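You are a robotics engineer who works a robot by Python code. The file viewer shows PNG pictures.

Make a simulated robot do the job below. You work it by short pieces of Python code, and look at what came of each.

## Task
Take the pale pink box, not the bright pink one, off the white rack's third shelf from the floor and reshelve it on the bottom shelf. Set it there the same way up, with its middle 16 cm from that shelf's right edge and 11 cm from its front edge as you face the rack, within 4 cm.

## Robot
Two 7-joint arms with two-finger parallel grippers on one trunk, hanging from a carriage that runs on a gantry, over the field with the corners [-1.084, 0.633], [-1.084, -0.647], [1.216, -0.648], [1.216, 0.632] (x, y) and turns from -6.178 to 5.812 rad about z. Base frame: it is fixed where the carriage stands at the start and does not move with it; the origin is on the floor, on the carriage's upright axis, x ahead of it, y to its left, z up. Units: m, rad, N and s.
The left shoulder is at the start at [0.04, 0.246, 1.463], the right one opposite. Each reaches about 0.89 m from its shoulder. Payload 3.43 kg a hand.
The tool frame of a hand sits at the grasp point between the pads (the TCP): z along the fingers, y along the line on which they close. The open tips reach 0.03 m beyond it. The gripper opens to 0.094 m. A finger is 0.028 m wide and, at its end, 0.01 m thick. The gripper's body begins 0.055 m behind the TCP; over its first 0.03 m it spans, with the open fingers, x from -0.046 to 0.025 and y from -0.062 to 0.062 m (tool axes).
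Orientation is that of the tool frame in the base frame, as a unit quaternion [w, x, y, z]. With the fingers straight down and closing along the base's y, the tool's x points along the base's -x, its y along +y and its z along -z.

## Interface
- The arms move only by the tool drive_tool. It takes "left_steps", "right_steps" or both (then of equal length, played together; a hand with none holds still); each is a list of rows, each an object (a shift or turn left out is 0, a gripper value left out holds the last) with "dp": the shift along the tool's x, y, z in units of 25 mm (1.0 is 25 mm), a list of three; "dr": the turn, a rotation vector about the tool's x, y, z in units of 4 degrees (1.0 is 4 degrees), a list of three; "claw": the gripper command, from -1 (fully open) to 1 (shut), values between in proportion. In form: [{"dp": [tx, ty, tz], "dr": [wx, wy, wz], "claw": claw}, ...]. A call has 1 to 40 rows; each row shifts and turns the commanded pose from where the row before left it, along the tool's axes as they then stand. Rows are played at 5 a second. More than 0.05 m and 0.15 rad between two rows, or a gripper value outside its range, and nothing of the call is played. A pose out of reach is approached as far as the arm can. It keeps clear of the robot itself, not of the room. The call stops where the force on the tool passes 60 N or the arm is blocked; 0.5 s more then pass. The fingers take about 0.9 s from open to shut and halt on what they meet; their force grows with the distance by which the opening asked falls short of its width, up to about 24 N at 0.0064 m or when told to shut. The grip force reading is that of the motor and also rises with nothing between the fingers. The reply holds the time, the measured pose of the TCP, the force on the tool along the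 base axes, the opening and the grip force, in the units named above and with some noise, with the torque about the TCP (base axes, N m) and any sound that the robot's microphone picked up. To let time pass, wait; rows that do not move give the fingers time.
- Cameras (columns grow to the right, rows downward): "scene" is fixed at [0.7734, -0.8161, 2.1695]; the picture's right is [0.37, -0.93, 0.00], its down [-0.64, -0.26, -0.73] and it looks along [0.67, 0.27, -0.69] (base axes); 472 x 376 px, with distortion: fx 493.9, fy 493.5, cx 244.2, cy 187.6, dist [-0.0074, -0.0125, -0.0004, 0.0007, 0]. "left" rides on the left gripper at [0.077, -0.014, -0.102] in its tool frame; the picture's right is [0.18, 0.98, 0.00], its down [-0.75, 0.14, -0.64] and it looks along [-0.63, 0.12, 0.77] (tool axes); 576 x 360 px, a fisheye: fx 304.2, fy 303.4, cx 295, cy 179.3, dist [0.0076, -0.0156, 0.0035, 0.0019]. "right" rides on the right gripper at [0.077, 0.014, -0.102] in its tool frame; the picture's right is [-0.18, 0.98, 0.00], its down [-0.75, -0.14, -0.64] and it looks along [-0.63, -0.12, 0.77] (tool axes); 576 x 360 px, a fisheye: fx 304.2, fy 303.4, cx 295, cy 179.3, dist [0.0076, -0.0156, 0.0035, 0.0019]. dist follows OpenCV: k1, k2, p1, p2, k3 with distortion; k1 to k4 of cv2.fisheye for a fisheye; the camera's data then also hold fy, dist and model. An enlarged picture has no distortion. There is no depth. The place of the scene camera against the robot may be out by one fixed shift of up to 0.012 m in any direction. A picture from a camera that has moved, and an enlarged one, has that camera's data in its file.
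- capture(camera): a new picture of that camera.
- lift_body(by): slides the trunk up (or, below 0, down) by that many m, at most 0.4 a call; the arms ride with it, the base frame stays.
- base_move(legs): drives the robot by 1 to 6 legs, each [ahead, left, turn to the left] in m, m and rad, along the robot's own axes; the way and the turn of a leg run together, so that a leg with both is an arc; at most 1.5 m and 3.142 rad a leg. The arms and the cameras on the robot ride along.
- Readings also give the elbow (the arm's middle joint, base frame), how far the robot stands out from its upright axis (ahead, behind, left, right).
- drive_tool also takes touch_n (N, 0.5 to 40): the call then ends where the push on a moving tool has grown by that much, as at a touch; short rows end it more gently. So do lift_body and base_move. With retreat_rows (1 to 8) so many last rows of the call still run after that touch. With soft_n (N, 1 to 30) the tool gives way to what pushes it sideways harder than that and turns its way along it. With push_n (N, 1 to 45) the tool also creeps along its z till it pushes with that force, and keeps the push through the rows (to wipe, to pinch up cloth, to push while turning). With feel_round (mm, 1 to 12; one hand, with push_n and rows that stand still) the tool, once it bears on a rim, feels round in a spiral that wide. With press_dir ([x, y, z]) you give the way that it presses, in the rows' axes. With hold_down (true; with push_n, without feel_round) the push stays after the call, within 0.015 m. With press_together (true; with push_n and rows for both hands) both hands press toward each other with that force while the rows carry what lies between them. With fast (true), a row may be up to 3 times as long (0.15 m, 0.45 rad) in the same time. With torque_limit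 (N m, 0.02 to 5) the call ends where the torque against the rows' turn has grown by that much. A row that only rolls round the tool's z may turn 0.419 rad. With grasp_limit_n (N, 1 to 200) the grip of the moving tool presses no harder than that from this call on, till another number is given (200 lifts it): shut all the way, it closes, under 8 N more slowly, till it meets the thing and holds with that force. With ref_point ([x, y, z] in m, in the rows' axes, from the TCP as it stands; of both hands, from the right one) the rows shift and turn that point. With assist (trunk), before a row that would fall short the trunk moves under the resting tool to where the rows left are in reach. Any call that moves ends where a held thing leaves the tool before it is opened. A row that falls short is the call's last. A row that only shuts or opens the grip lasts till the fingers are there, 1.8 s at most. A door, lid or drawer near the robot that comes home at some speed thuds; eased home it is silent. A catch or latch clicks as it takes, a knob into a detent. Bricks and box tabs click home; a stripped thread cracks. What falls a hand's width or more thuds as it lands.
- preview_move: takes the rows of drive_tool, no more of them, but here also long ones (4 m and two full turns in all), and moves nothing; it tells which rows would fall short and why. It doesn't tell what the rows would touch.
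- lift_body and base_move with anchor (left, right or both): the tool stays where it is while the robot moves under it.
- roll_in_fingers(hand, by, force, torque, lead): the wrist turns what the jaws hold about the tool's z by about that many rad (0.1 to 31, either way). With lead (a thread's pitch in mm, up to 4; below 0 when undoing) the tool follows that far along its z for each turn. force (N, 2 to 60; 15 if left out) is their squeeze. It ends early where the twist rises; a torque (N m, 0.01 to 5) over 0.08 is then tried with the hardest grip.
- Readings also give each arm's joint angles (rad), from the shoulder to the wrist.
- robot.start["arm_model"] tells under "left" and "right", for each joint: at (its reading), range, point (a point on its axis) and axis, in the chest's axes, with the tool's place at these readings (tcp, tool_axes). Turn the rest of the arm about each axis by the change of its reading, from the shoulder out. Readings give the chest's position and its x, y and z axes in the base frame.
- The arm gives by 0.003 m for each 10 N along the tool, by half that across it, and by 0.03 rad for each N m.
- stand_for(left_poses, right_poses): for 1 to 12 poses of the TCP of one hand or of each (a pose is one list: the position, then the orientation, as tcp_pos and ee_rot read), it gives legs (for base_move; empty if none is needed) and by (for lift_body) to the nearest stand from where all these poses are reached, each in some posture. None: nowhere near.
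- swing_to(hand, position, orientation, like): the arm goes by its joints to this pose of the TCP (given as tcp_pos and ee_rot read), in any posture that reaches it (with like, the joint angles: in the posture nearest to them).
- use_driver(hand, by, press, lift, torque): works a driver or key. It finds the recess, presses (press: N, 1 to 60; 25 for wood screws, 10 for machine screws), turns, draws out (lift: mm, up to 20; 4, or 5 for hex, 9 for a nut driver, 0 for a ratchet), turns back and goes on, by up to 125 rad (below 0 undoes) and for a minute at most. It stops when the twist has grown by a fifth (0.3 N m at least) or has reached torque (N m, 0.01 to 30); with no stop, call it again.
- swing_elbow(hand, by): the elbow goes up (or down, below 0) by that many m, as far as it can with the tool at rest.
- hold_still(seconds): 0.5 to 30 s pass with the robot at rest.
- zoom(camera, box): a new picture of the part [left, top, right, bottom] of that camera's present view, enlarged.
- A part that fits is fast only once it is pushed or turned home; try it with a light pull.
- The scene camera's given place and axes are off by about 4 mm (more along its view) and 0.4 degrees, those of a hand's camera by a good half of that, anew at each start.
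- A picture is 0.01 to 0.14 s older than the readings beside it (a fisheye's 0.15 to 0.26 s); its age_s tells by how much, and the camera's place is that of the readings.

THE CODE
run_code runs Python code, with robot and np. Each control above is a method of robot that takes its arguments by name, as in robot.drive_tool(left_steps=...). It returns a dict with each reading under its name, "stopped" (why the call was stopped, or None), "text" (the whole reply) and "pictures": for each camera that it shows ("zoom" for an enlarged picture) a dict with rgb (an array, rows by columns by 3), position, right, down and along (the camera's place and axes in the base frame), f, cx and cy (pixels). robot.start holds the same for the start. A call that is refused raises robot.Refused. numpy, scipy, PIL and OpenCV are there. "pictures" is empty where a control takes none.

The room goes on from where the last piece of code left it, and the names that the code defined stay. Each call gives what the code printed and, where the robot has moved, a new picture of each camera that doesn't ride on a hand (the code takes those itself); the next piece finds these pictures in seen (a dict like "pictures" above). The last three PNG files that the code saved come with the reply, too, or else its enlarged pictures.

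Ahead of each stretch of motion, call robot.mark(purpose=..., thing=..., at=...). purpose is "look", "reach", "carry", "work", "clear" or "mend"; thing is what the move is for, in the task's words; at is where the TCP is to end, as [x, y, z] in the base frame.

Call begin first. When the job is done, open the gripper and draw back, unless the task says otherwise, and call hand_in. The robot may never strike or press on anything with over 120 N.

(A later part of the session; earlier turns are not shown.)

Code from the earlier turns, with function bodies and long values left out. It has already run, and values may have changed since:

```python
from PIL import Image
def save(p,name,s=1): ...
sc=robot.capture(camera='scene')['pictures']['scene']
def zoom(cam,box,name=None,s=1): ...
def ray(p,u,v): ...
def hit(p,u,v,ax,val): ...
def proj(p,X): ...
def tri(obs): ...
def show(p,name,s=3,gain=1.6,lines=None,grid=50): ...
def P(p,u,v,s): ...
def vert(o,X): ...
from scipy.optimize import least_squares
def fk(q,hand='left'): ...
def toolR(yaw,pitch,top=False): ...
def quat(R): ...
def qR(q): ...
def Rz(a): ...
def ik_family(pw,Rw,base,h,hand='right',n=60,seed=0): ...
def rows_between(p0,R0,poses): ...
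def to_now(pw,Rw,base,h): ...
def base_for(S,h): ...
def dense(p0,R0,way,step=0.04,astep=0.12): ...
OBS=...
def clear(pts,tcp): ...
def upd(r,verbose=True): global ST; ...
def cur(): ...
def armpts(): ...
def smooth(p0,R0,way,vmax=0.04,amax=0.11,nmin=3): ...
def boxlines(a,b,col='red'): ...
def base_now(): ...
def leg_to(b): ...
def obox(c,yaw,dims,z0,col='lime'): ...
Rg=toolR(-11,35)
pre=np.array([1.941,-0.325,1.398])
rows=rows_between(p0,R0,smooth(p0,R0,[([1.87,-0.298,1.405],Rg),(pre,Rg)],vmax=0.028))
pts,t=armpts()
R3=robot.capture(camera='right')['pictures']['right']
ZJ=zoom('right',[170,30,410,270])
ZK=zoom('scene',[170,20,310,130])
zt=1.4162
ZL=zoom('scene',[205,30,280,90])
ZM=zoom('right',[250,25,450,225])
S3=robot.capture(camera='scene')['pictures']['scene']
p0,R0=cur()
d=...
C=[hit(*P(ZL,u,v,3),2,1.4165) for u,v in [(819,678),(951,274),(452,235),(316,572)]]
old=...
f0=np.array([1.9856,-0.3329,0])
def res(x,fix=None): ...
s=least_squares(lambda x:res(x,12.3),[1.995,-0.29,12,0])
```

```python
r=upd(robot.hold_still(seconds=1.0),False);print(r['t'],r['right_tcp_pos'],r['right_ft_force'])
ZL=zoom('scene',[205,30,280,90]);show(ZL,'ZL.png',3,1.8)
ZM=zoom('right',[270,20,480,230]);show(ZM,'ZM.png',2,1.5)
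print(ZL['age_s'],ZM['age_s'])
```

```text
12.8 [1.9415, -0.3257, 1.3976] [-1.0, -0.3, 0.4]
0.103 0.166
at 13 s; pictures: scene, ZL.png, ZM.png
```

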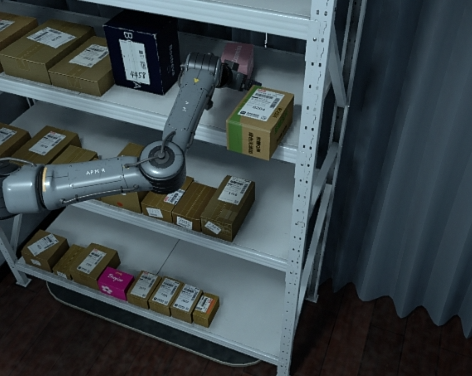

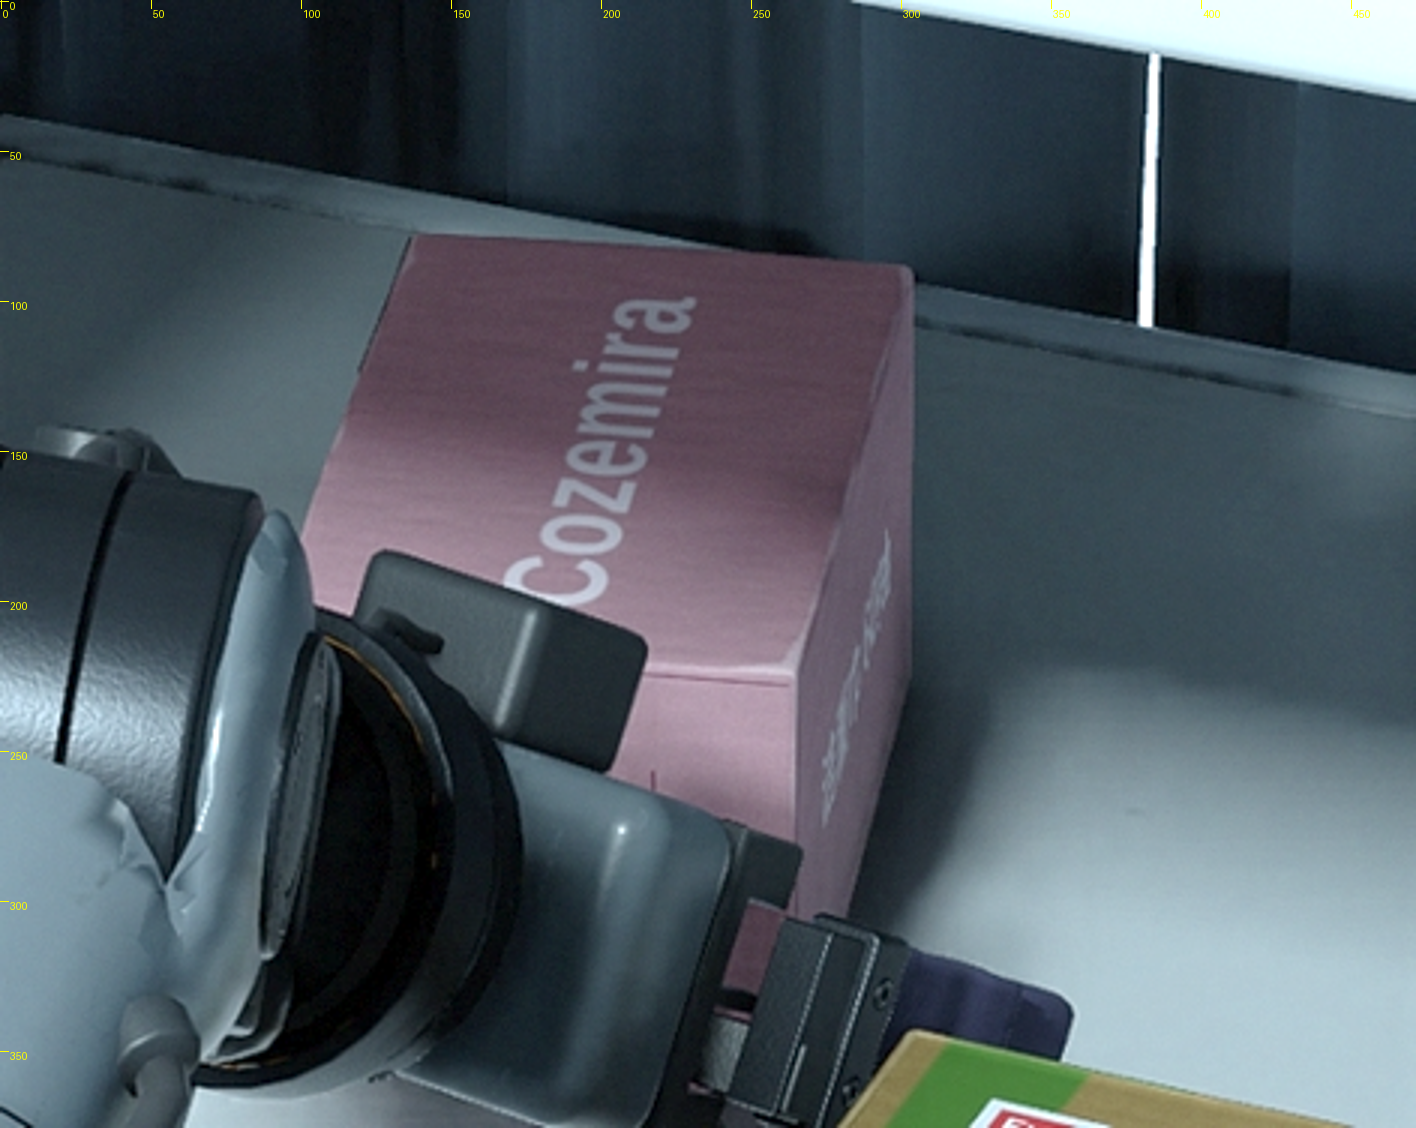

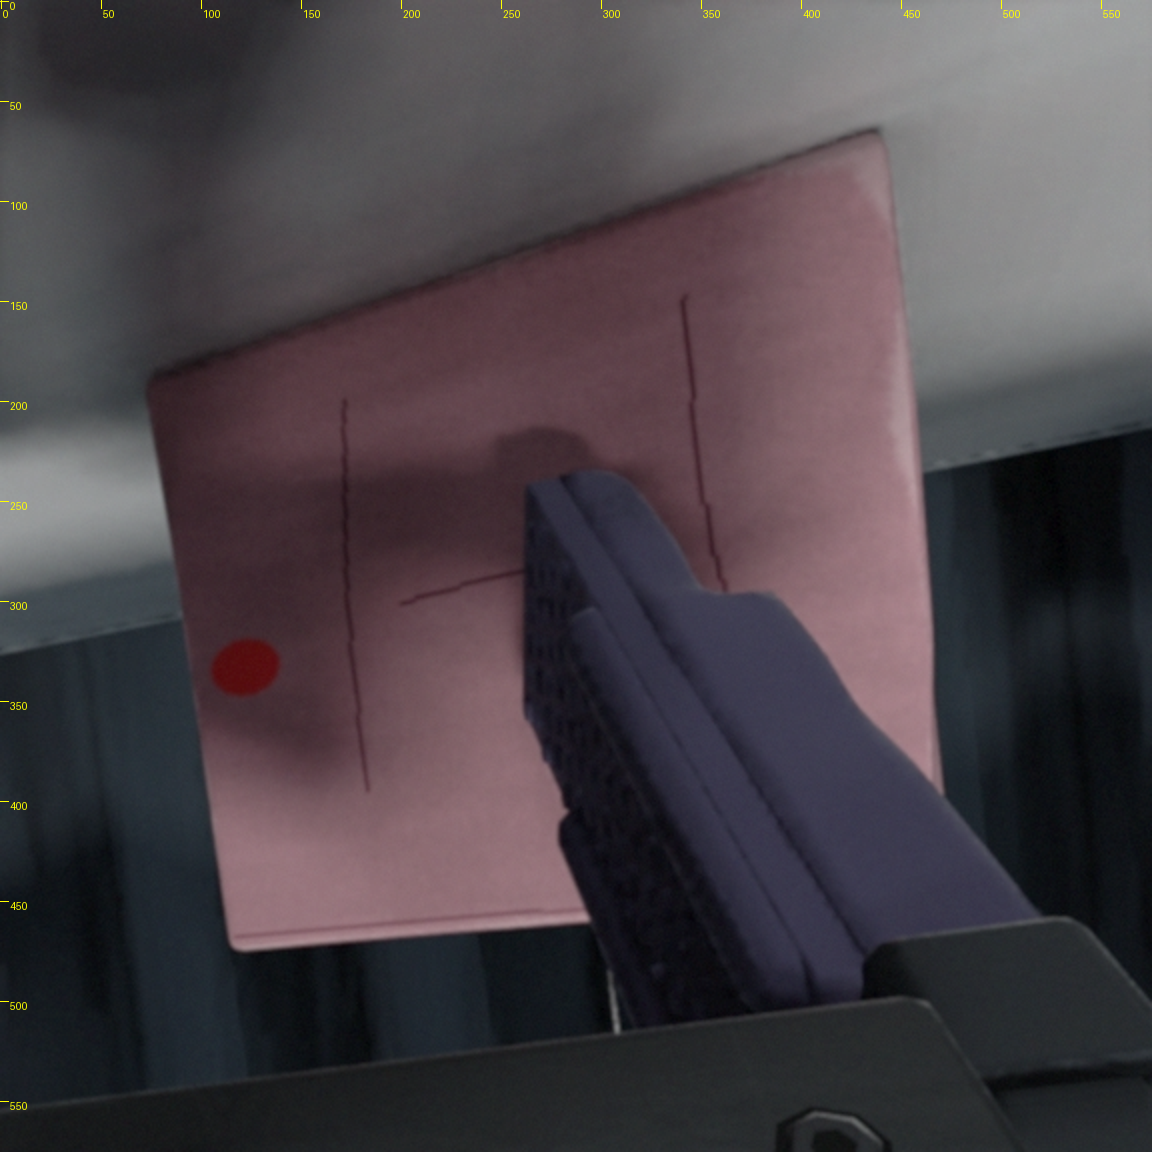

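```python
C=[hit(*P(ZL,u,v,3),2,1.4165) for u,v in [(798,672),(913,267),(412,233),(302,535)]]
print(np.array(C),np.degrees(np.arctan2(*(C[1]-C[0])[[1,0]])),np.degrees(np.arctan2(*(C[2]-C[3])[[1,0]])))
print('FRt',tri([P(ZL,798,672,3),P(ZM,232,951,2)]),'scr r top',tri([P(ZL,653,770,3),P(ZM,369,793,2)]))
print('FRb',hit(*P(ZM,144,375,2),2,1.338),'FLb',hit(*P(ZM,884,126,2),2,1.338))
old={'dot':([1.977,-0.3665,1.379],(245,667)),'lr':([1.9818,-0.3448,1.3749],(400,604)),'slb':([1.989,-0.3093,1.3484],(685,294)),'srt':([1.9797,-0.3522,1.3978],(369,793)),'FLb':([1.9944,-0.2899,1.3379],(884,126)),'FRt':([1.9767,-0.3755,1.4175],(232,951))}
s=least_squares(res,[1.995,-0.29,12,0]);print(s.x,np.abs(s.fun).max())
yawb=13.9;fc=np.array([s.x[0],s.x[1],0]);ax=Rz(np.radians(yawb))[:,0]
Rg=toolR(yawb,35)
pre=fc-0.045*ax+[0,0,1.397];gr=fc+0.042*ax+[0,0,1.395];print(pre,gr)
for pw in (pre,gr):
    F=[f for f in ik_family(pw,Rg,base_now(),1.463,n=30) if f[0][2]<0.9 and f[0][6]>0.5]
    print(pw)
    for q,pts in F[::max(1,len(F)//5)]:
        c=clear(pts,pw);print('  ',q.round(2),'elb',pts[3].round(2),'w5',pts[4].round(3),[c[k] for k in('carton','navy','beam4','shelf3')])
p0,R0=cur()
print(robot.preview_move(right_steps=rows_between(p0,R0,smooth(p0,R0,[(pre,Rg),(gr,Rg)],vmax=0.02,amax=0.07)))['text'])
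# fingertip and body clearance on the way to the new line
for p,R in smooth(p0,R0,[(pre,Rg)],vmax=0.02,amax=0.07):
    tips=[p+R@np.array([-0.014,y,0.03]) for y in(-0.057,0.047,0.057)]
    body=[p+R@np.array([x,-0.062,z]) for x in(-0.046,0.025) for z in(-0.055,-0.085)]
    print([round(float((t-fc)@ax),4) for t in tips],round(min(b[1] for b in body),4))
```

```text
[[ 2.0037 -0.3289  1.4165]
 [ 2.1364 -0.297   1.4165]
 [ 2.1157 -0.2133  1.4165]
 [ 2.0141 -0.2379  1.4165]] 13.514320139884653 13.611738894964885
FRt (array([ 2.0004, -0.3296,  1.419 ]), [0.0008, 0.0008]) scr r top (array([ 1.995 , -0.3068,  1.3995]), [0.0008, 0.0008])
FRb [ 2.0026 -0.3297  1.338 ] FLb [ 1.9839 -0.242   1.338 ]
[ 1.9888 -0.286  13.5148  0.0019] 1.996770258981769
[ 1.9452 -0.2968  1.397 ] [ 2.0296 -0.2759  1.395 ]
[ 1.9452 -0.2968  1.397 ]
   [ 1.01  0.74  0.87  1.   -1.39 -1.25  0.5 ] elb [ 1.56 -0.2   1.36] w5 [ 1.747 -0.383  1.467] [0.033, 0.205, 0.146, 0.097]
   [ 0.92  0.87  0.66  0.99 -1.41 -0.99  0.7 ] elb [ 1.54 -0.23  1.36] w5 [ 1.742 -0.39   1.49 ] [0.044, 0.205, 0.146, 0.097]
   [ 1.58  1.5  -1.26  1.19 -0.91  0.03  1.41] elb [ 1.46 -0.34  1.47] w5 [ 1.732 -0.348  1.551] [0.076, 0.205, 0.109, 0.097]
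   [-0.64  1.66  0.84  1.21 -0.82  0.1   1.5 ] elb [ 1.45 -0.34  1.49] w5 [ 1.731 -0.342  1.551] [0.076, 0.205, 0.109, 0.097]
   [-0.17  1.76  0.19  1.25 -0.66  0.19  1.65] elb [ 1.45 -0.34  1.53] w5 [ 1.729 -0.335  1.549] [0.076, 0.205, 0.112, 0.097]
[ 2.0296 -0.2759  1.395 ]
   [ 1.36  1.   -0.25  0.48 -1.05 -0.5   0.63] elb [ 1.56 -0.24  1.45] w5 [ 1.812 -0.352  1.519] [0.093, 0.184, 0.133, 0.095]
   [ 1.47  1.05 -0.64  0.49 -1.04 -0.25  0.83] elb [ 1.56 -0.24  1.47] w5 [ 1.814 -0.344  1.536] [0.1, 0.184, 0.116, 0.095]
   [ 1.52  1.07 -0.81  0.51 -1.02 -0.16  0.91] elb [ 1.55 -0.25  1.48] w5 [ 1.815 -0.339  1.542] [0.1, 0.184, 0.11, 0.095]
   [ 1.79  1.15 -1.56  0.66 -0.85  0.18  1.31] elb [ 1.54 -0.26  1.5 ] w5 [ 1.816 -0.315  1.551] [0.1, 0.184, 0.101, 0.095]
   [-0.86  2.06  0.44  0.85 -0.32  0.45  1.95] elb [ 1.53 -0.26  1.55] w5 [ 1.808 -0.298  1.534] [0.1, 0.184, 0.115, 0.095]
every row is in reach
[-0.0481, -0.0062, -0.0021] -0.3824
[-0.0443, -0.0064, -0.0028] -0.3807
[-0.0388, -0.007, -0.004] -0.3781
[-0.0334, -0.0078, -0.0053] -0.3753
[-0.0281, -0.0087, -0.0068] -0.3758
[-0.0228, -0.0098, -0.0085] -0.3765
[-0.0177, -0.011, -0.0103] -0.377
[-0.0141, -0.0119, -0.0117] -0.3772
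[-0.0124, -0.0124, -0.0124] -0.3772
at 13 s; pictures: scene
```

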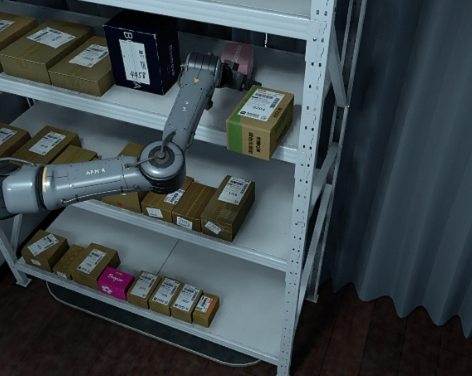

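```python
yawb=13.5;fc=np.array([1.990,-0.286,0]);ax=Rz(np.radians(yawb))[:,0]
Rg=toolR(yawb,35)
pre=fc-0.045*ax+[0,0,1.397];gr=fc+0.042*ax+[0,0,1.396]
p0,R0=cur()
robot.mark(purpose='reach',thing='pale pink box',at=[float(x) for x in gr])
r=upd(robot.drive_tool(right_steps=rows_between(p0,R0,smooth(p0,R0,[(pre,Rg)],vmax=0.02,amax=0.09))))
pts,t=armpts();print(pts[3:6],clear(pts,t))
ZN=zoom('right',[165,30,425,230]);show(ZN,'ZN.png',2,1.4,lines=obox(fc+0.068*ax,yawb,[0.136,0.085,0.078],1.339))
ZK=zoom('scene',[170,20,310,130]);show(ZK,'ZK.png',3,1.4)
```

```text
t: 14.5
left_tcp_pos: [1.5455, 0.4924, 1.5544]
left_ee_rot: [0.0, -0.209, 0.978, -0.001]
left_ft_force: [-0.5, 0.1, -0.6]
left_torque: [-0.03, 0.01, 0.0]
left_finger_gap: 0.0941
left_grasp_force: 0.0
left_joint angles: [2.637, 0.019, -2.501, 1.199, -1.461, 1.262, 2.258]
left_elbow: [1.2448, 0.4581, 1.7461]
right_tcp_pos: [1.9473, -0.2954, 1.3978]
right_ee_rot: [0.458, -0.108, 0.881, 0.054]
right_ft_force: [0.4, 0.1, -0.2]
right_torque: [0.0, -0.02, -0.01]
right_finger_gap: 0.0942
right_grasp_force: 0.1
right_joint angles: [1.159, 1.47, -0.764, 1.173, -0.972, -0.031, 1.356]
right_elbow: [1.4639, -0.3371, 1.4621]
right joints allow a turn about the tool's z of: [6.283, -4.363]
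trunk travel left (down, up): [-0.616, 0.165]
robot x, y, heading: [1.133, 0.1512, 0.418]
stands out: [0.6, 0.094, 0.316, 0.802]
chest position: [1.134, 0.1507, 1.4631]
chest axes: [[0.9127, 0.4087, 0.0], [-0.4087, 0.9127, 0.0], [0.0, 0.0, 1.0]]
[[ 1.4627 -0.3388  1.4615]
 [ 1.7325 -0.35    1.5521]
 [ 1.7944 -0.3327  1.5075]] {'carton': 0.078, 'navy': 0.204, 'beam4': 0.107, 'shelf3': 0.099, 'shelf2': 0.569, 'shelf1': 1.252, 'post': 0.216, 'small': 1.169}
at 15 s; pictures: scene, ZN.png, ZK.png
```

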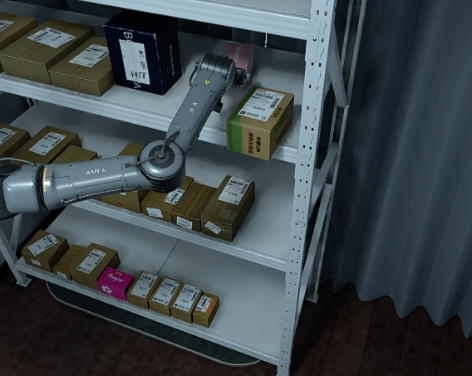

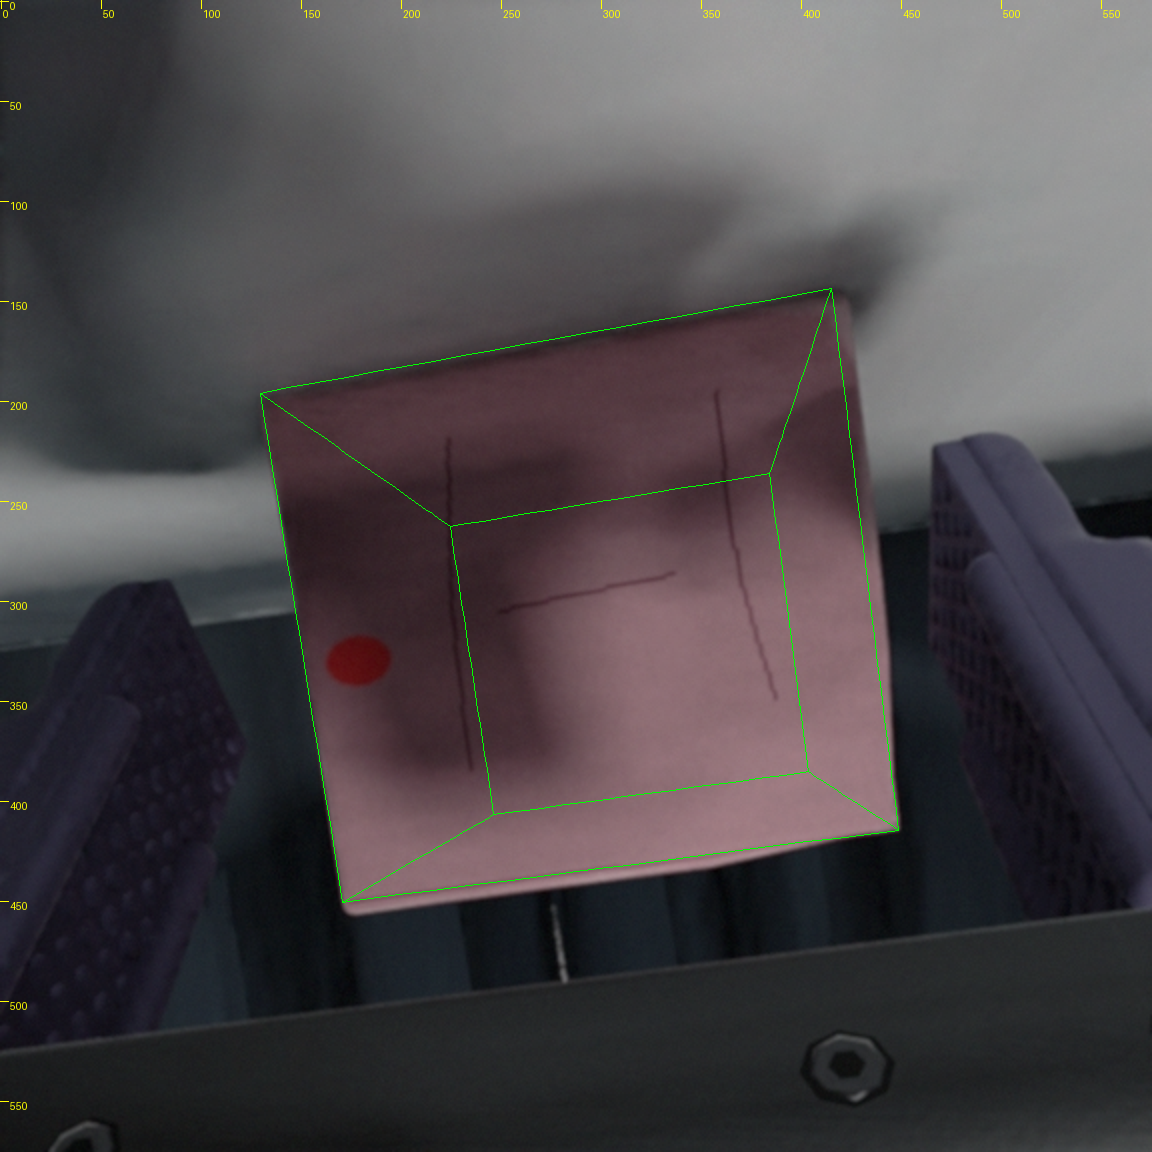

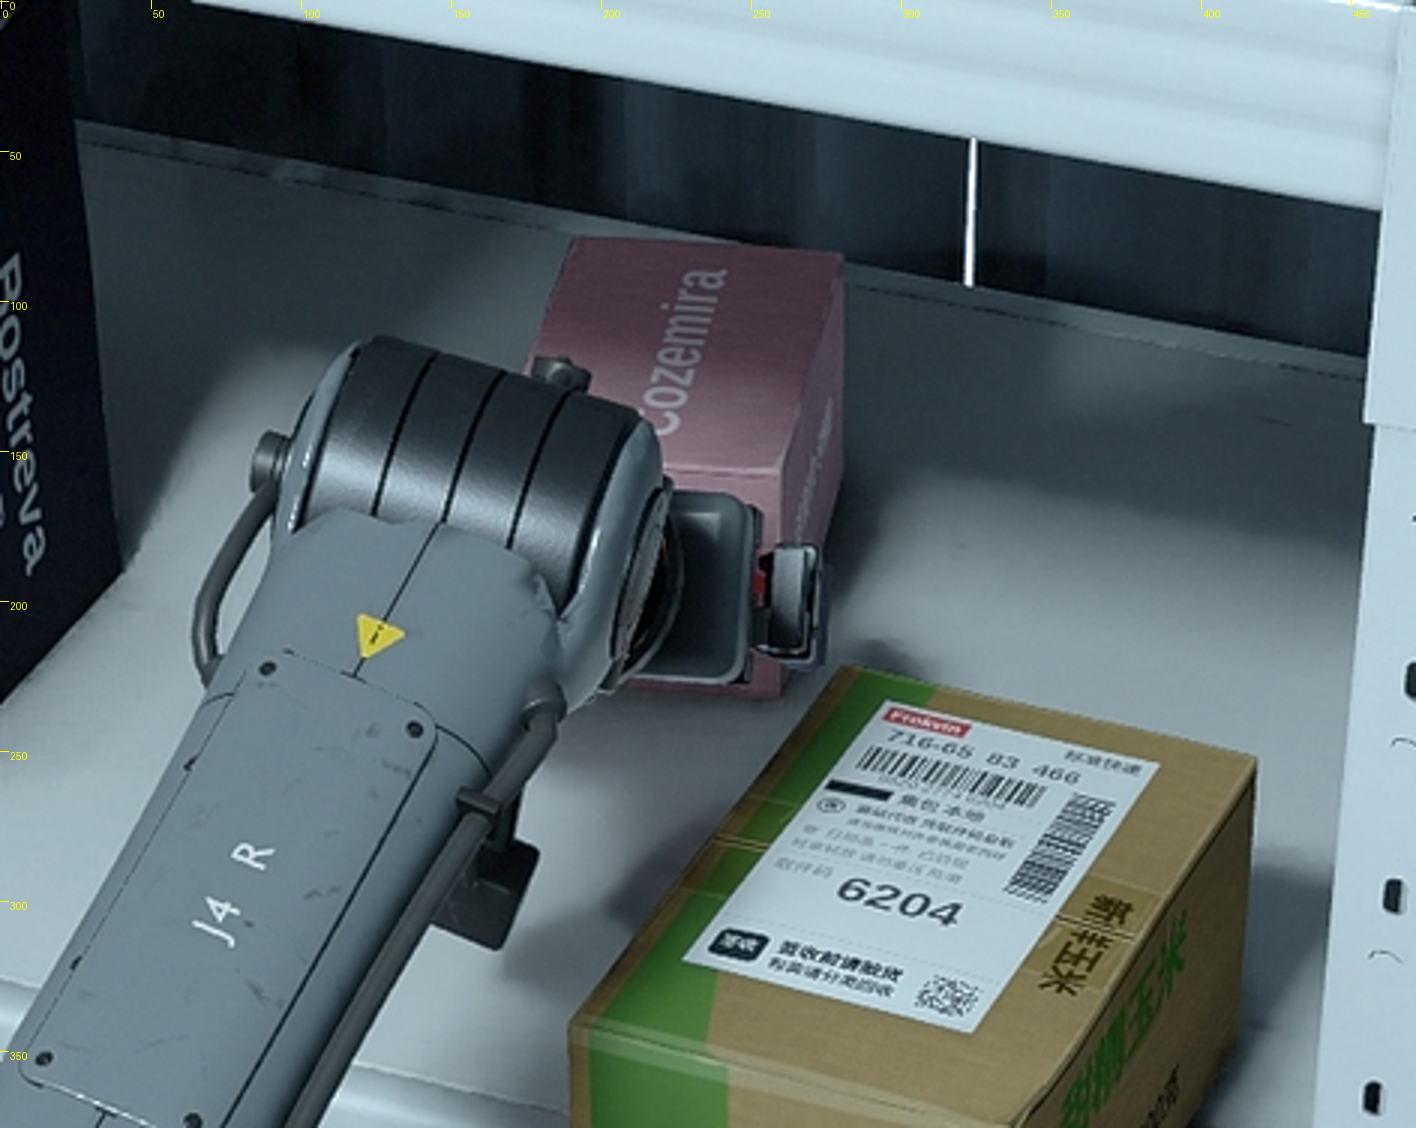

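```python
p0,R0=cur()
goal=p0+0.086*ax+[0,0,-0.001]
rows=rows_between(p0,R0,smooth(p0,R0,[(goal,R0)],vmax=0.015))
rows+=[{'claw':-1},{'claw':1},{'claw':1}]
robot.mark(purpose='reach',thing='pale pink box',at=[float(x) for x in goal])
r=upd(robot.drive_tool(right_steps=rows,grasp_limit_n=20))
pts,t=armpts();print(pts[3:6],clear(pts,t))
R4=robot.capture(camera='right')['pictures']['right']
show(R4,'R4.png',2,1.5,lines=obox(fc+0.068*ax,yawb,[0.136,0.085,0.078],1.339))
ZK=zoom('scene',[170,20,310,130]);show(ZK,'ZK.png',3,1.4)
```

```text
t: 17.5
left_tcp_pos: [1.5456, 0.4924, 1.5544]
left_ee_rot: [0.0, -0.209, 0.978, -0.001]
left_ft_force: [0.3, 0.0, 1.1]
left_mean force: [0.03, 0.14, 0.01]
left_torque: [0.03, 0.01, 0.02]
left_finger_gap: 0.0941
left_grasp_force: 0.0
left_joint angles: [2.637, 0.019, -2.501, 1.199, -1.461, 1.262, 2.258]
left_elbow: [1.2448, 0.4581, 1.7461]
right_tcp_pos: [2.0295, -0.2751, 1.3979]
right_ee_rot: [0.458, -0.108, 0.881, 0.053]
right_ft_force: [-1.0, 0.3, 0.2]
right_mean force: [0.13, 0.06, 0.06]
right_torque: [0.01, -0.03, -0.02]
right_finger_gap: 0.0912
right_grasp_force: 18.8
right_joint angles: [1.534, 1.08, -0.843, 0.524, -1.021, -0.152, 0.934]
right_elbow: [1.5545, -0.2505, 1.4791]
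right joints allow a turn about the tool's z of: [6.283, -4.712]
trunk travel left (down, up): [-0.616, 0.165]
robot x, y, heading: [1.133, 0.1512, 0.418]
stands out: [0.684, 0.094, 0.316, 0.817]
chest position: [1.134, 0.1507, 1.4631]
chest axes: [[0.9127, 0.4087, 0.0], [-0.4087, 0.9127, 0.0], [0.0, 0.0, 1.0]]
[[ 1.5538 -0.2464  1.4772]
 [ 1.8148 -0.3374  1.5461]
 [ 1.878  -0.3125  1.5074]] {'carton': 0.102, 'navy': 0.184, 'beam4': 0.106, 'shelf3': 0.098, 'shelf2': 0.568, 'shelf1': 1.251, 'post': 0.226, 'small': 1.169}
at 18 s; pictures: scene, R4.png, ZK.png
```

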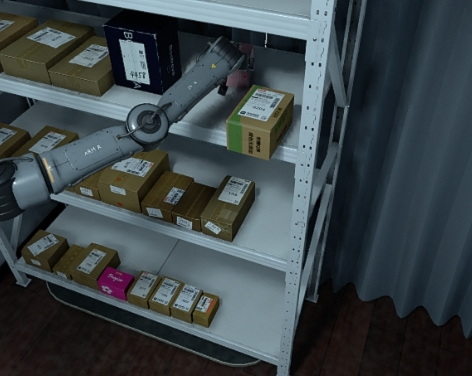

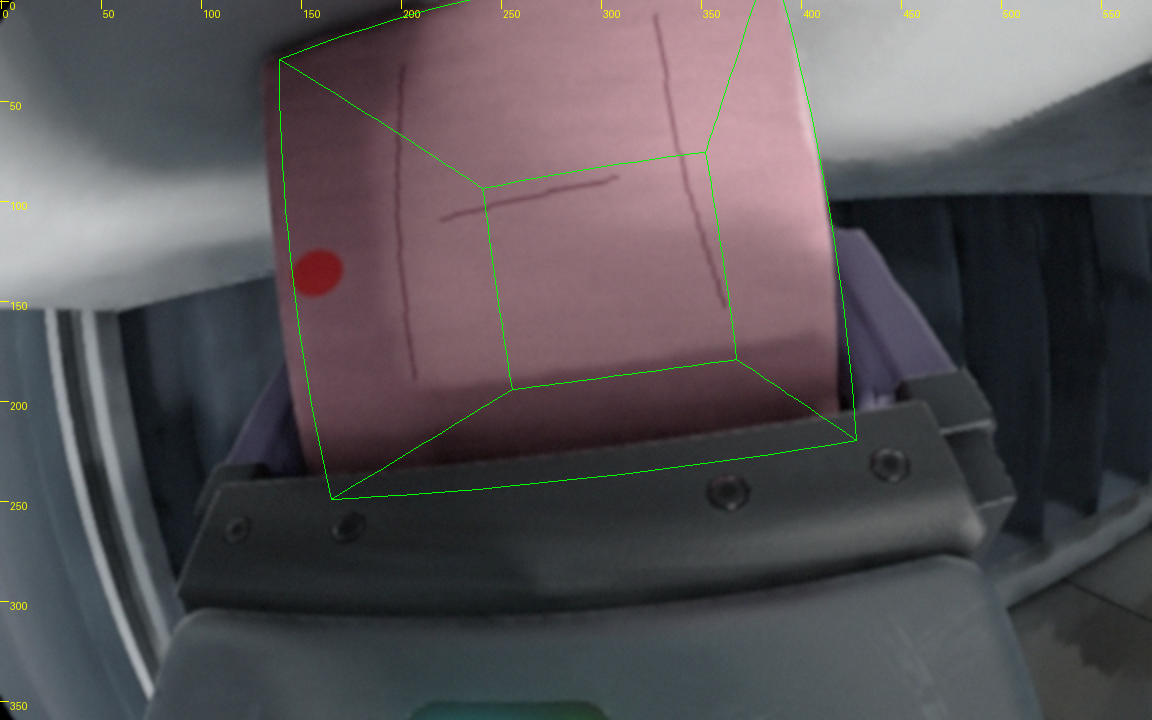

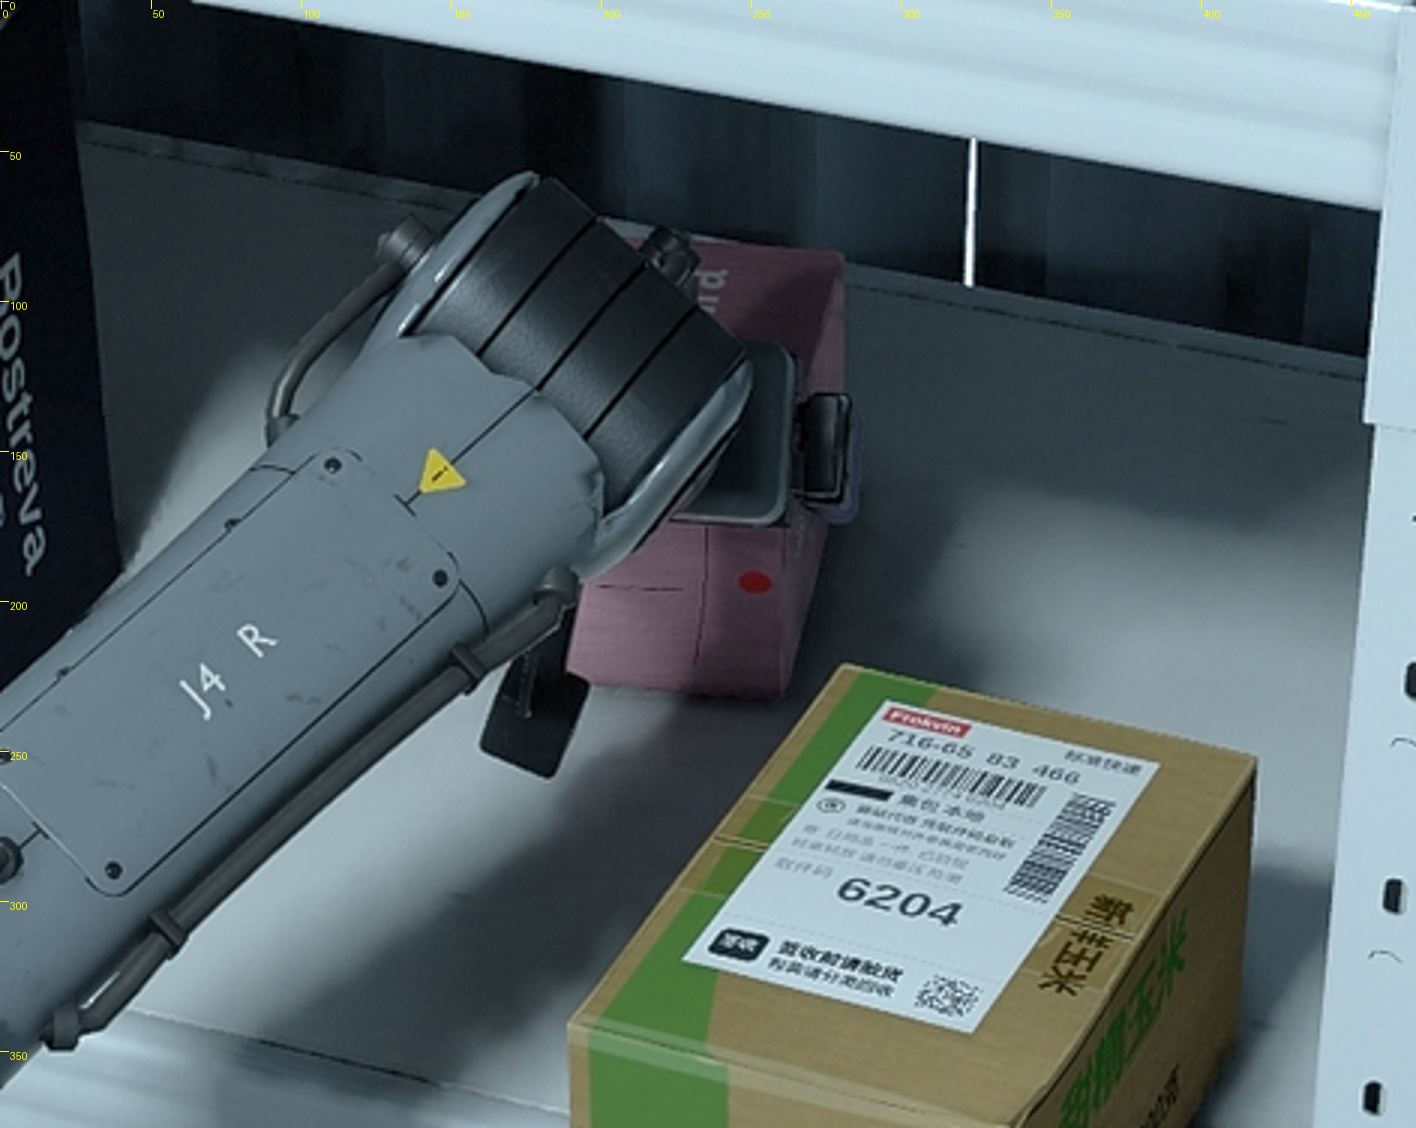

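```python
r=upd(robot.hold_still(seconds=0.6),False)
def brief(r): print({k:r[k] for k in r if k.startswith('right_') or k in('t','stopped','chest position','trunk travel left (down, up)','robot x, y, heading','left_tcp_pos')}, [l for l in r['text'].split('\n') if 'sound' in l.lower() or 'heard' in l.lower()])
brief(r)
R4=robot.capture(camera='right')['pictures']['right']
show(R4,'R4.png',2,1.5,lines=obox(fc+0.068*ax,yawb,[0.136,0.085,0.078],1.339))
```

```text
{'stopped': None, 't': 18.1, 'left_tcp_pos': [1.5456, 0.4923, 1.5544], 'right_tcp_pos': [2.0295, -0.2751, 1.3979], 'right_ee_rot': [0.458, -0.108, 0.881, 0.053], 'right_ft_force': [-0.1, 0.4, 0.7], 'right_mean force': [0.46, 0.08, 0.3], 'right_torque': [-0.05, 0.18, 0.06], 'right_finger_gap': 0.0913, 'right_grasp_force': 18.9, 'right_joint angles': [1.534, 1.08, -0.843, 0.524, -1.021, -0.15, 0.934], 'right_elbow': [1.5545, -0.2505, 1.4791], 'trunk travel left (down, up)': [-0.616, 0.165], 'robot x, y, heading': [1.133, 0.1512, 0.418], 'chest position': [1.134, 0.1507, 1.4631]} []
at 18 s; pictures: scene, R4.png
```

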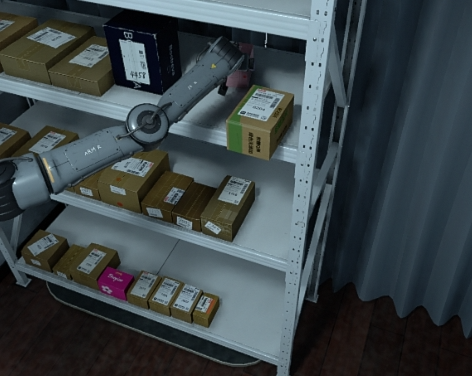

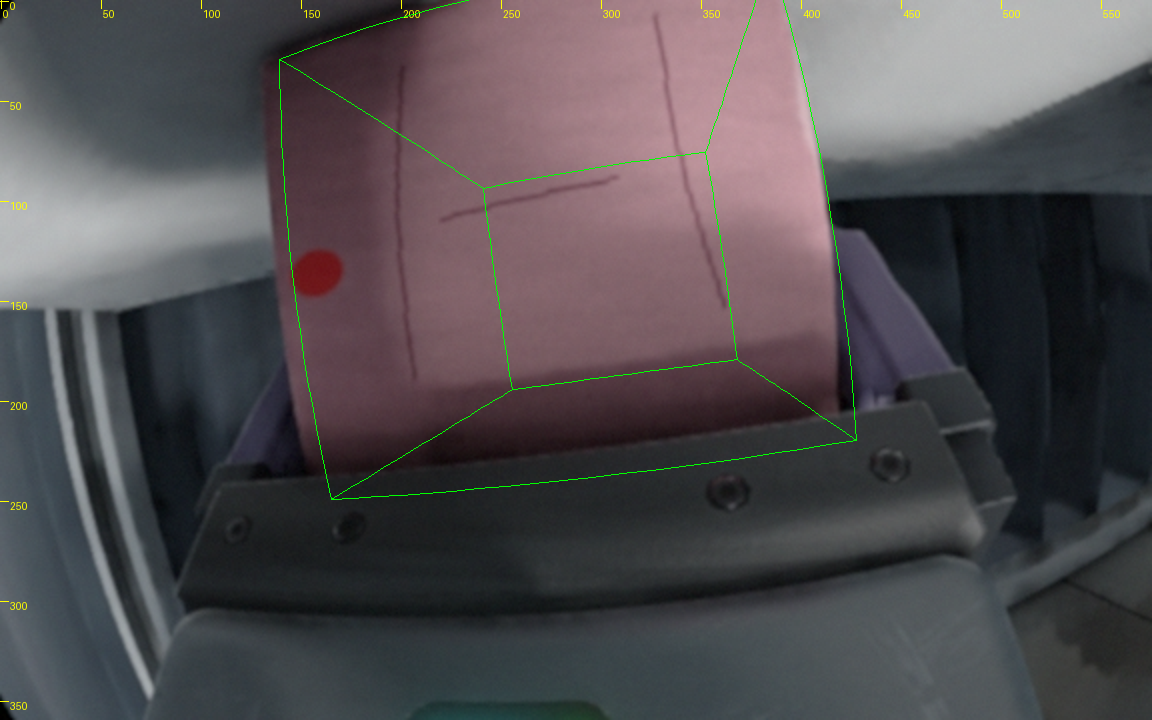

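```python
p0,R0=cur();GR=(p0.copy(),R0.copy())
way=[([2.022,-0.2765,1.413],R0),([1.91,-0.275,1.417],toolR(7,35)),([1.78,-0.262,1.425],toolR(0,35))]
path=[(p0+[-0.001,0,0.005],R0),(p0+[-0.003,-0.0005,0.011],R0)]+smooth(p0+[-0.003,-0.0005,0.011],R0,way,vmax=0.026)
rows=rows_between(p0,R0,path)
pv=robot.preview_move(right_steps=rows);print(pv['text'])
if pv.get('every row is in reach') is not None and 'every row' in pv['text']:
    robot.mark(purpose='carry',thing='pale pink box',at=[1.85,-0.405,0.245])
    r=upd(robot.drive_tool(right_steps=rows),False);brief(r)
    pts,t=armpts();print(pts[3:6],clear(pts,t))
    R5=robot.capture(camera='right')['pictures']['right'];show(R5,'R5.png',2,1.5)
    ZK=zoom('scene',[120,50,300,170]);show(ZK,'ZK.png',3,1.4)
```

```text
every row is in reach
{'stopped': None, 't': 21.4, 'left_tcp_pos': [1.5454, 0.4924, 1.5545], 'right_tcp_pos': [1.7814, -0.2609, 1.4251], 'right_ee_rot': [0.459, 0.001, 0.889, 0.0], 'right_ft_force': [-0.3, 0.8, -1.8], 'right_torque': [0.0, 0.04, -0.02], 'right_finger_gap': 0.0913, 'right_grasp_force': 19.0, 'right_joint angles': [1.182, 1.979, -0.918, 2.007, -0.937, -0.213, 2.066], 'right_elbow': [1.314, -0.3901, 1.5231], 'trunk travel left (down, up)': [-0.616, 0.165], 'robot x, y, heading': [1.133, 0.1512, 0.418], 'chest position': [1.135, 0.1517, 1.4621]} []
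[[ 1.3154 -0.3888  1.522 ]
 [ 1.5694 -0.2765  1.5853]
 [ 1.6272 -0.2621  1.5347]] {'carton': 0.131, 'navy': 0.215, 'beam4': 0.179, 'shelf3': 0.133, 'shelf2': 0.597, 'shelf1': 1.279, 'post': 0.304, 'small': 1.196}
at 21 s; pictures: scene, R5.png, ZK.png
```

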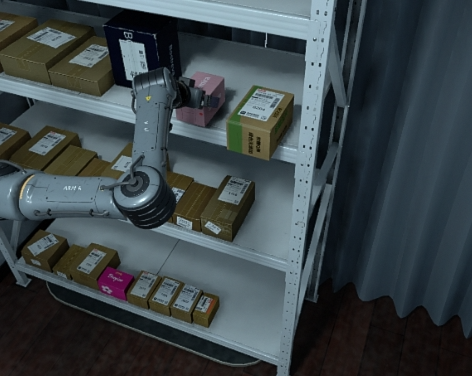

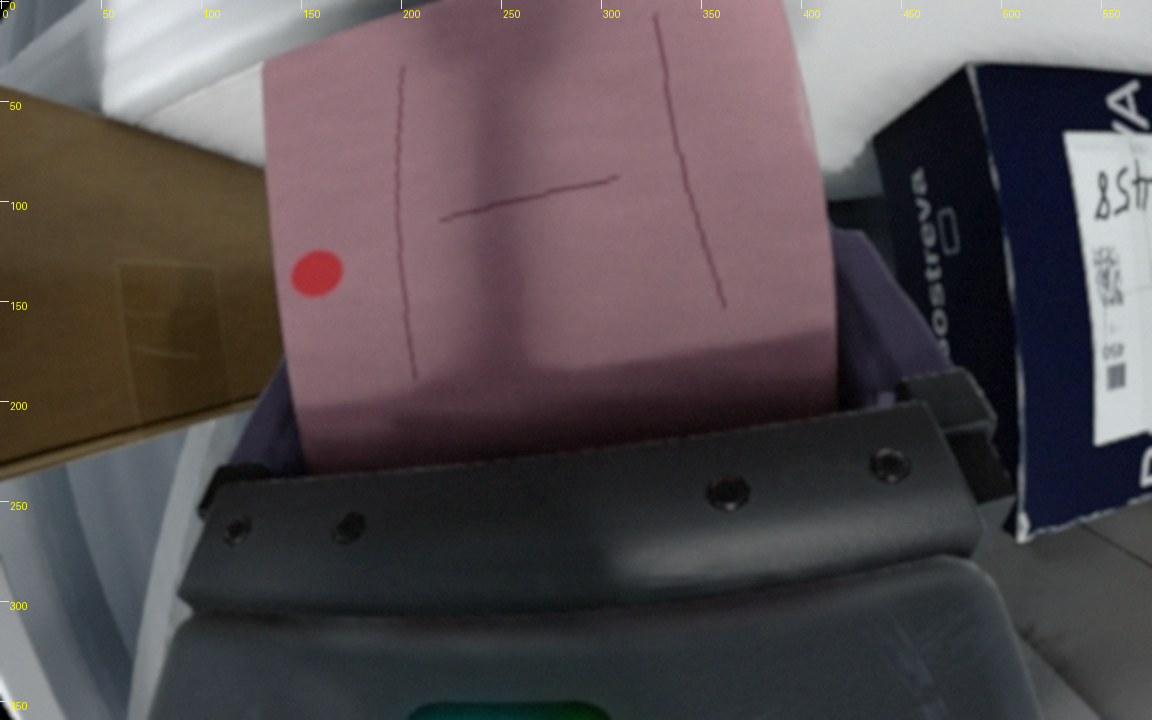

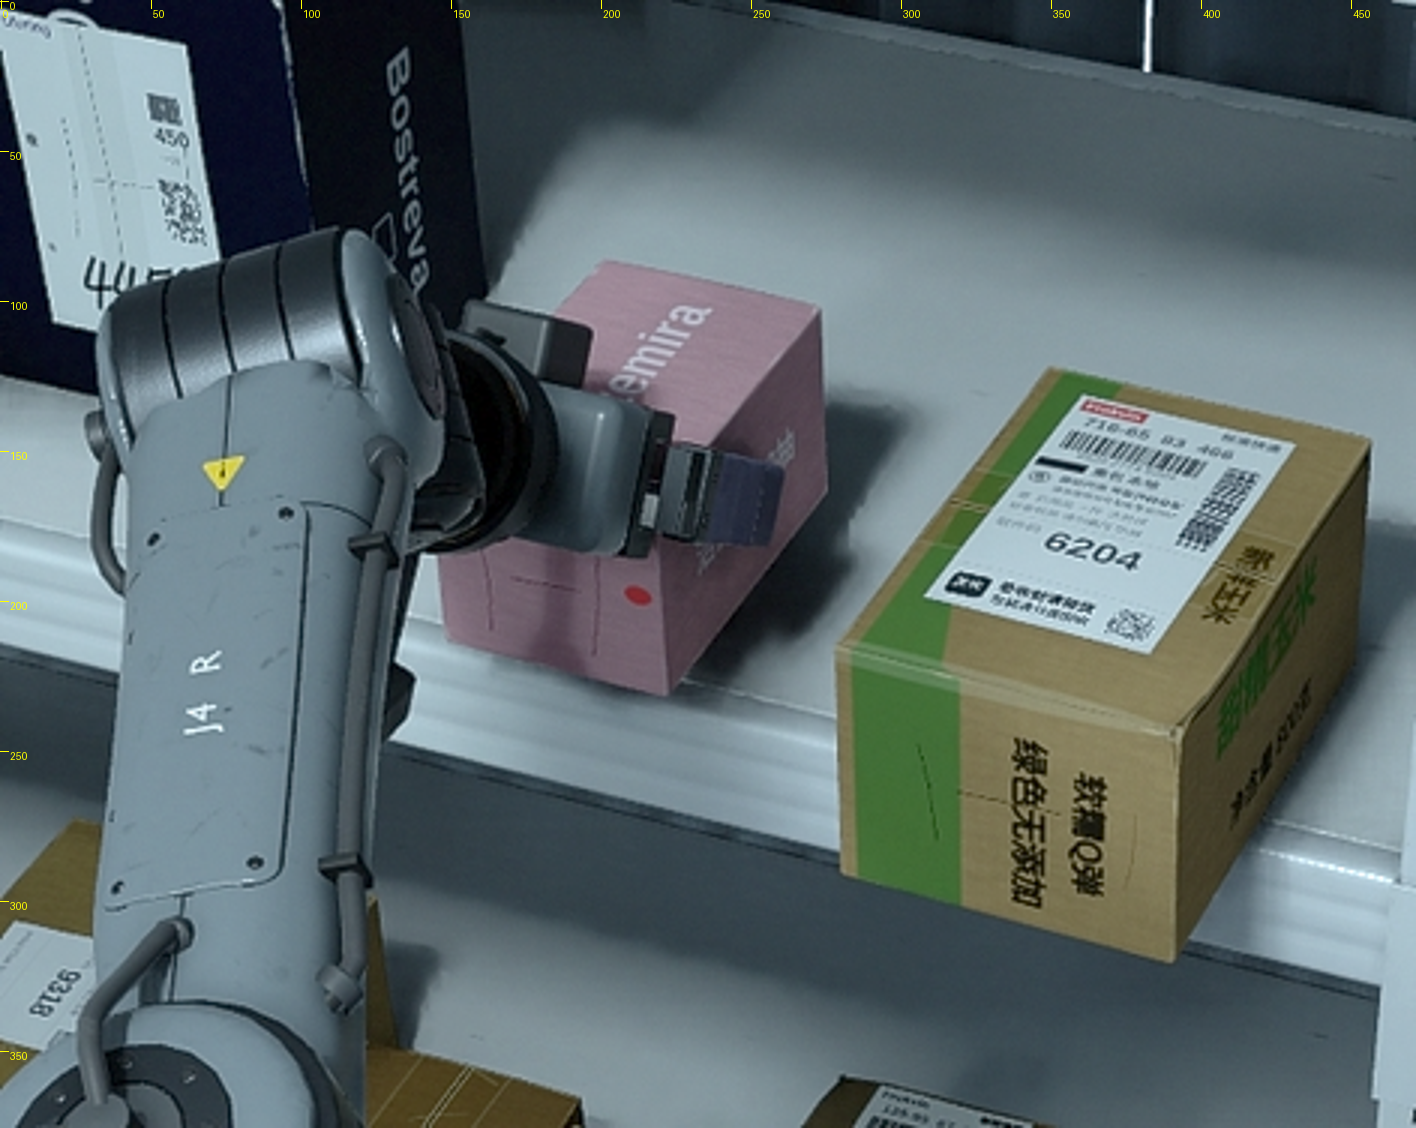

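```python
p0,R0=cur()
print(robot.preview_move(right_steps=rows_between(p0,R0,smooth(p0,R0,[(p0+[0,0,-0.485],R0),(p0+[0.02,0,-0.59],R0)])))['text'])
b=base_now()
robot.mark(purpose='carry',thing='pale pink box',at=[1.856,-0.408,0.243])
r=upd(robot.base_move(legs=[leg_to((b[0]-0.165,b[1],b[2]))]),False);brief(r)
p0,R0=cur()
if r['stopped'] is None and p0[0]<1.635 and p0[1]>-0.29 and r['right_finger_gap']>0.088:
    r=upd(robot.lift_body(by=-0.4),False);brief(r)
    if r['stopped'] is None:
        r=upd(robot.lift_body(by=-0.21),False);brief(r)
R6=robot.capture(camera='right')['pictures']['right'];show(R6,'R6.png',2,1.5)
```

```text
every row is in reach
{'stopped': None, 't': 23.0, 'left_tcp_pos': [1.3832, 0.4906, 1.5546], 'right_tcp_pos': [1.6156, -0.2655, 1.4246], 'right_ee_rot': [0.459, 0.003, 0.889, -0.001], 'right_ft_force': [0.2, -0.6, -1.5], 'right_torque': [-0.01, 0.04, -0.01], 'right_finger_gap': 0.0913, 'right_grasp_force': 19.3, 'right_joint angles': [1.182, 1.977, -0.918, 2.005, -0.937, -0.211, 2.066], 'right_elbow': [1.1486, -0.3904, 1.5221], 'trunk travel left (down, up)': [-0.615, 0.166], 'robot x, y, heading': [0.9708, 0.1509, 0.42], 'chest position': [0.9691, 0.1517, 1.4614]} []
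{'stopped': None, 't': 28.4, 'left_tcp_pos': [1.3817, 0.492, 1.1554], 'right_tcp_pos': [1.6133, -0.2663, 1.0244], 'right_ee_rot': [0.459, 0.003, 0.889, -0.001], 'right_ft_force': [0.7, -0.2, -2.6], 'right_torque': [0.03, 0.05, -0.03], 'right_finger_gap': 0.0913, 'right_grasp_force': 19.2, 'right_joint angles': [1.183, 1.977, -0.92, 2.005, -0.937, -0.213, 2.066], 'right_elbow': [1.1465, -0.3877, 1.1204], 'trunk travel left (down, up)': [-0.215, 0.566], 'robot x, y, heading': [0.9673, 0.1537, 0.419], 'chest position': [0.9681, 0.1523, 1.062]} []
{'stopped': None, 't': 31.5, 'left_tcp_pos': [1.3824, 0.4923, 0.9448], 'right_tcp_pos': [1.6148, -0.2654, 0.8145], 'right_ee_rot': [0.459, 0.003, 0.889, -0.001], 'right_ft_force': [-0.6, 0.1, -1.8], 'right_torque': [-0.01, 0.07, -0.01], 'right_finger_gap': 0.0913, 'right_grasp_force': 18.8, 'right_joint angles': [1.178, 1.979, -0.916, 2.005, -0.934, -0.209, 2.066], 'right_elbow': [1.149, -0.3899, 0.9122], 'trunk travel left (down, up)': [-0.005, 0.776], 'robot x, y, heading': [0.9673, 0.1537, 0.419], 'chest position': [0.9684, 0.1523, 0.8525]} []
at 32 s; pictures: scene, R6.png
```

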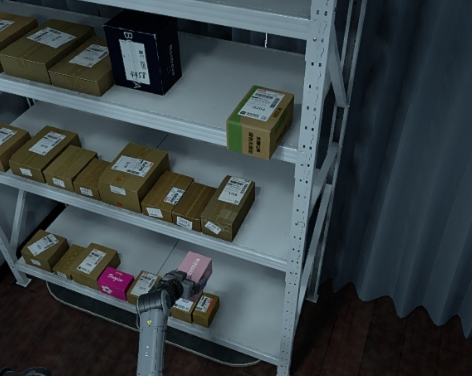

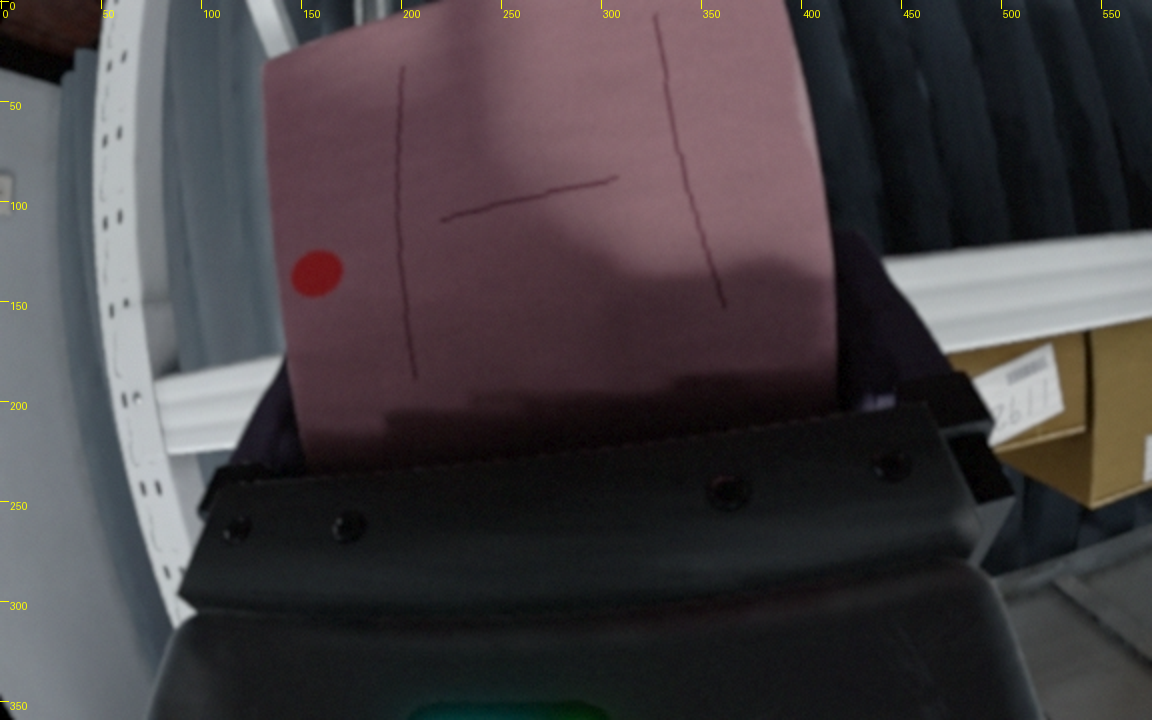

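```python
p0,R0=cur()
Rp=Rz(np.radians(-13.9))@GR[1]
print(np.degrees(np.arctan2(Rp[1,2],Rp[0,2])),np.degrees(np.arcsin(-Rp[2,2])))
rows=rows_between(p0,R0,smooth(p0,R0,[([1.625,-0.27,0.33],Rp)],vmax=0.04))
pv=robot.preview_move(right_steps=rows);print(pv['text'])
if 'every row' in pv['text']:
    robot.mark(purpose='carry',thing='pale pink box',at=[1.856,-0.408,0.243])
    r=upd(robot.drive_tool(right_steps=rows),False);brief(r)
R7=robot.capture(camera='right')['pictures']['right'];show(R7,'R7.png',2,1.5,lines=boxlines(*OBS['post'])+boxlines(*OBS['shelf1']))
ZO=zoom('right',[20,0,170,150]);show(ZO,'ZO.png',2,1.3)
ZP=zoom('scene',[250,280,330,376]);show(ZP,'ZP.png',3,1.6)
```

```text
-0.3101596955232187 35.10125277505994
every row is in reach
{'stopped': None, 't': 35.7, 'left_tcp_pos': [1.3814, 0.4904, 0.944], 'right_tcp_pos': [1.6257, -0.2682, 0.3304], 'right_ee_rot': [0.46, 0.001, 0.888, -0.004], 'right_ft_force': [0.5, -0.3, -2.2], 'right_torque': [-0.02, 0.06, 0.03], 'right_finger_gap': 0.0913, 'right_grasp_force': 19.0, 'right_joint angles': [0.716, 1.271, -1.902, 1.295, 0.482, -0.398, 1.906], 'right_elbow': [1.3038, -0.3122, 0.7495], 'trunk travel left (down, up)': [-0.005, 0.776], 'robot x, y, heading': [0.9673, 0.1537, 0.419], 'chest position': [0.9689, 0.1516, 0.8524]} []
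at 36 s; pictures: scene, R7.png, ZO.png, ZP.png
```

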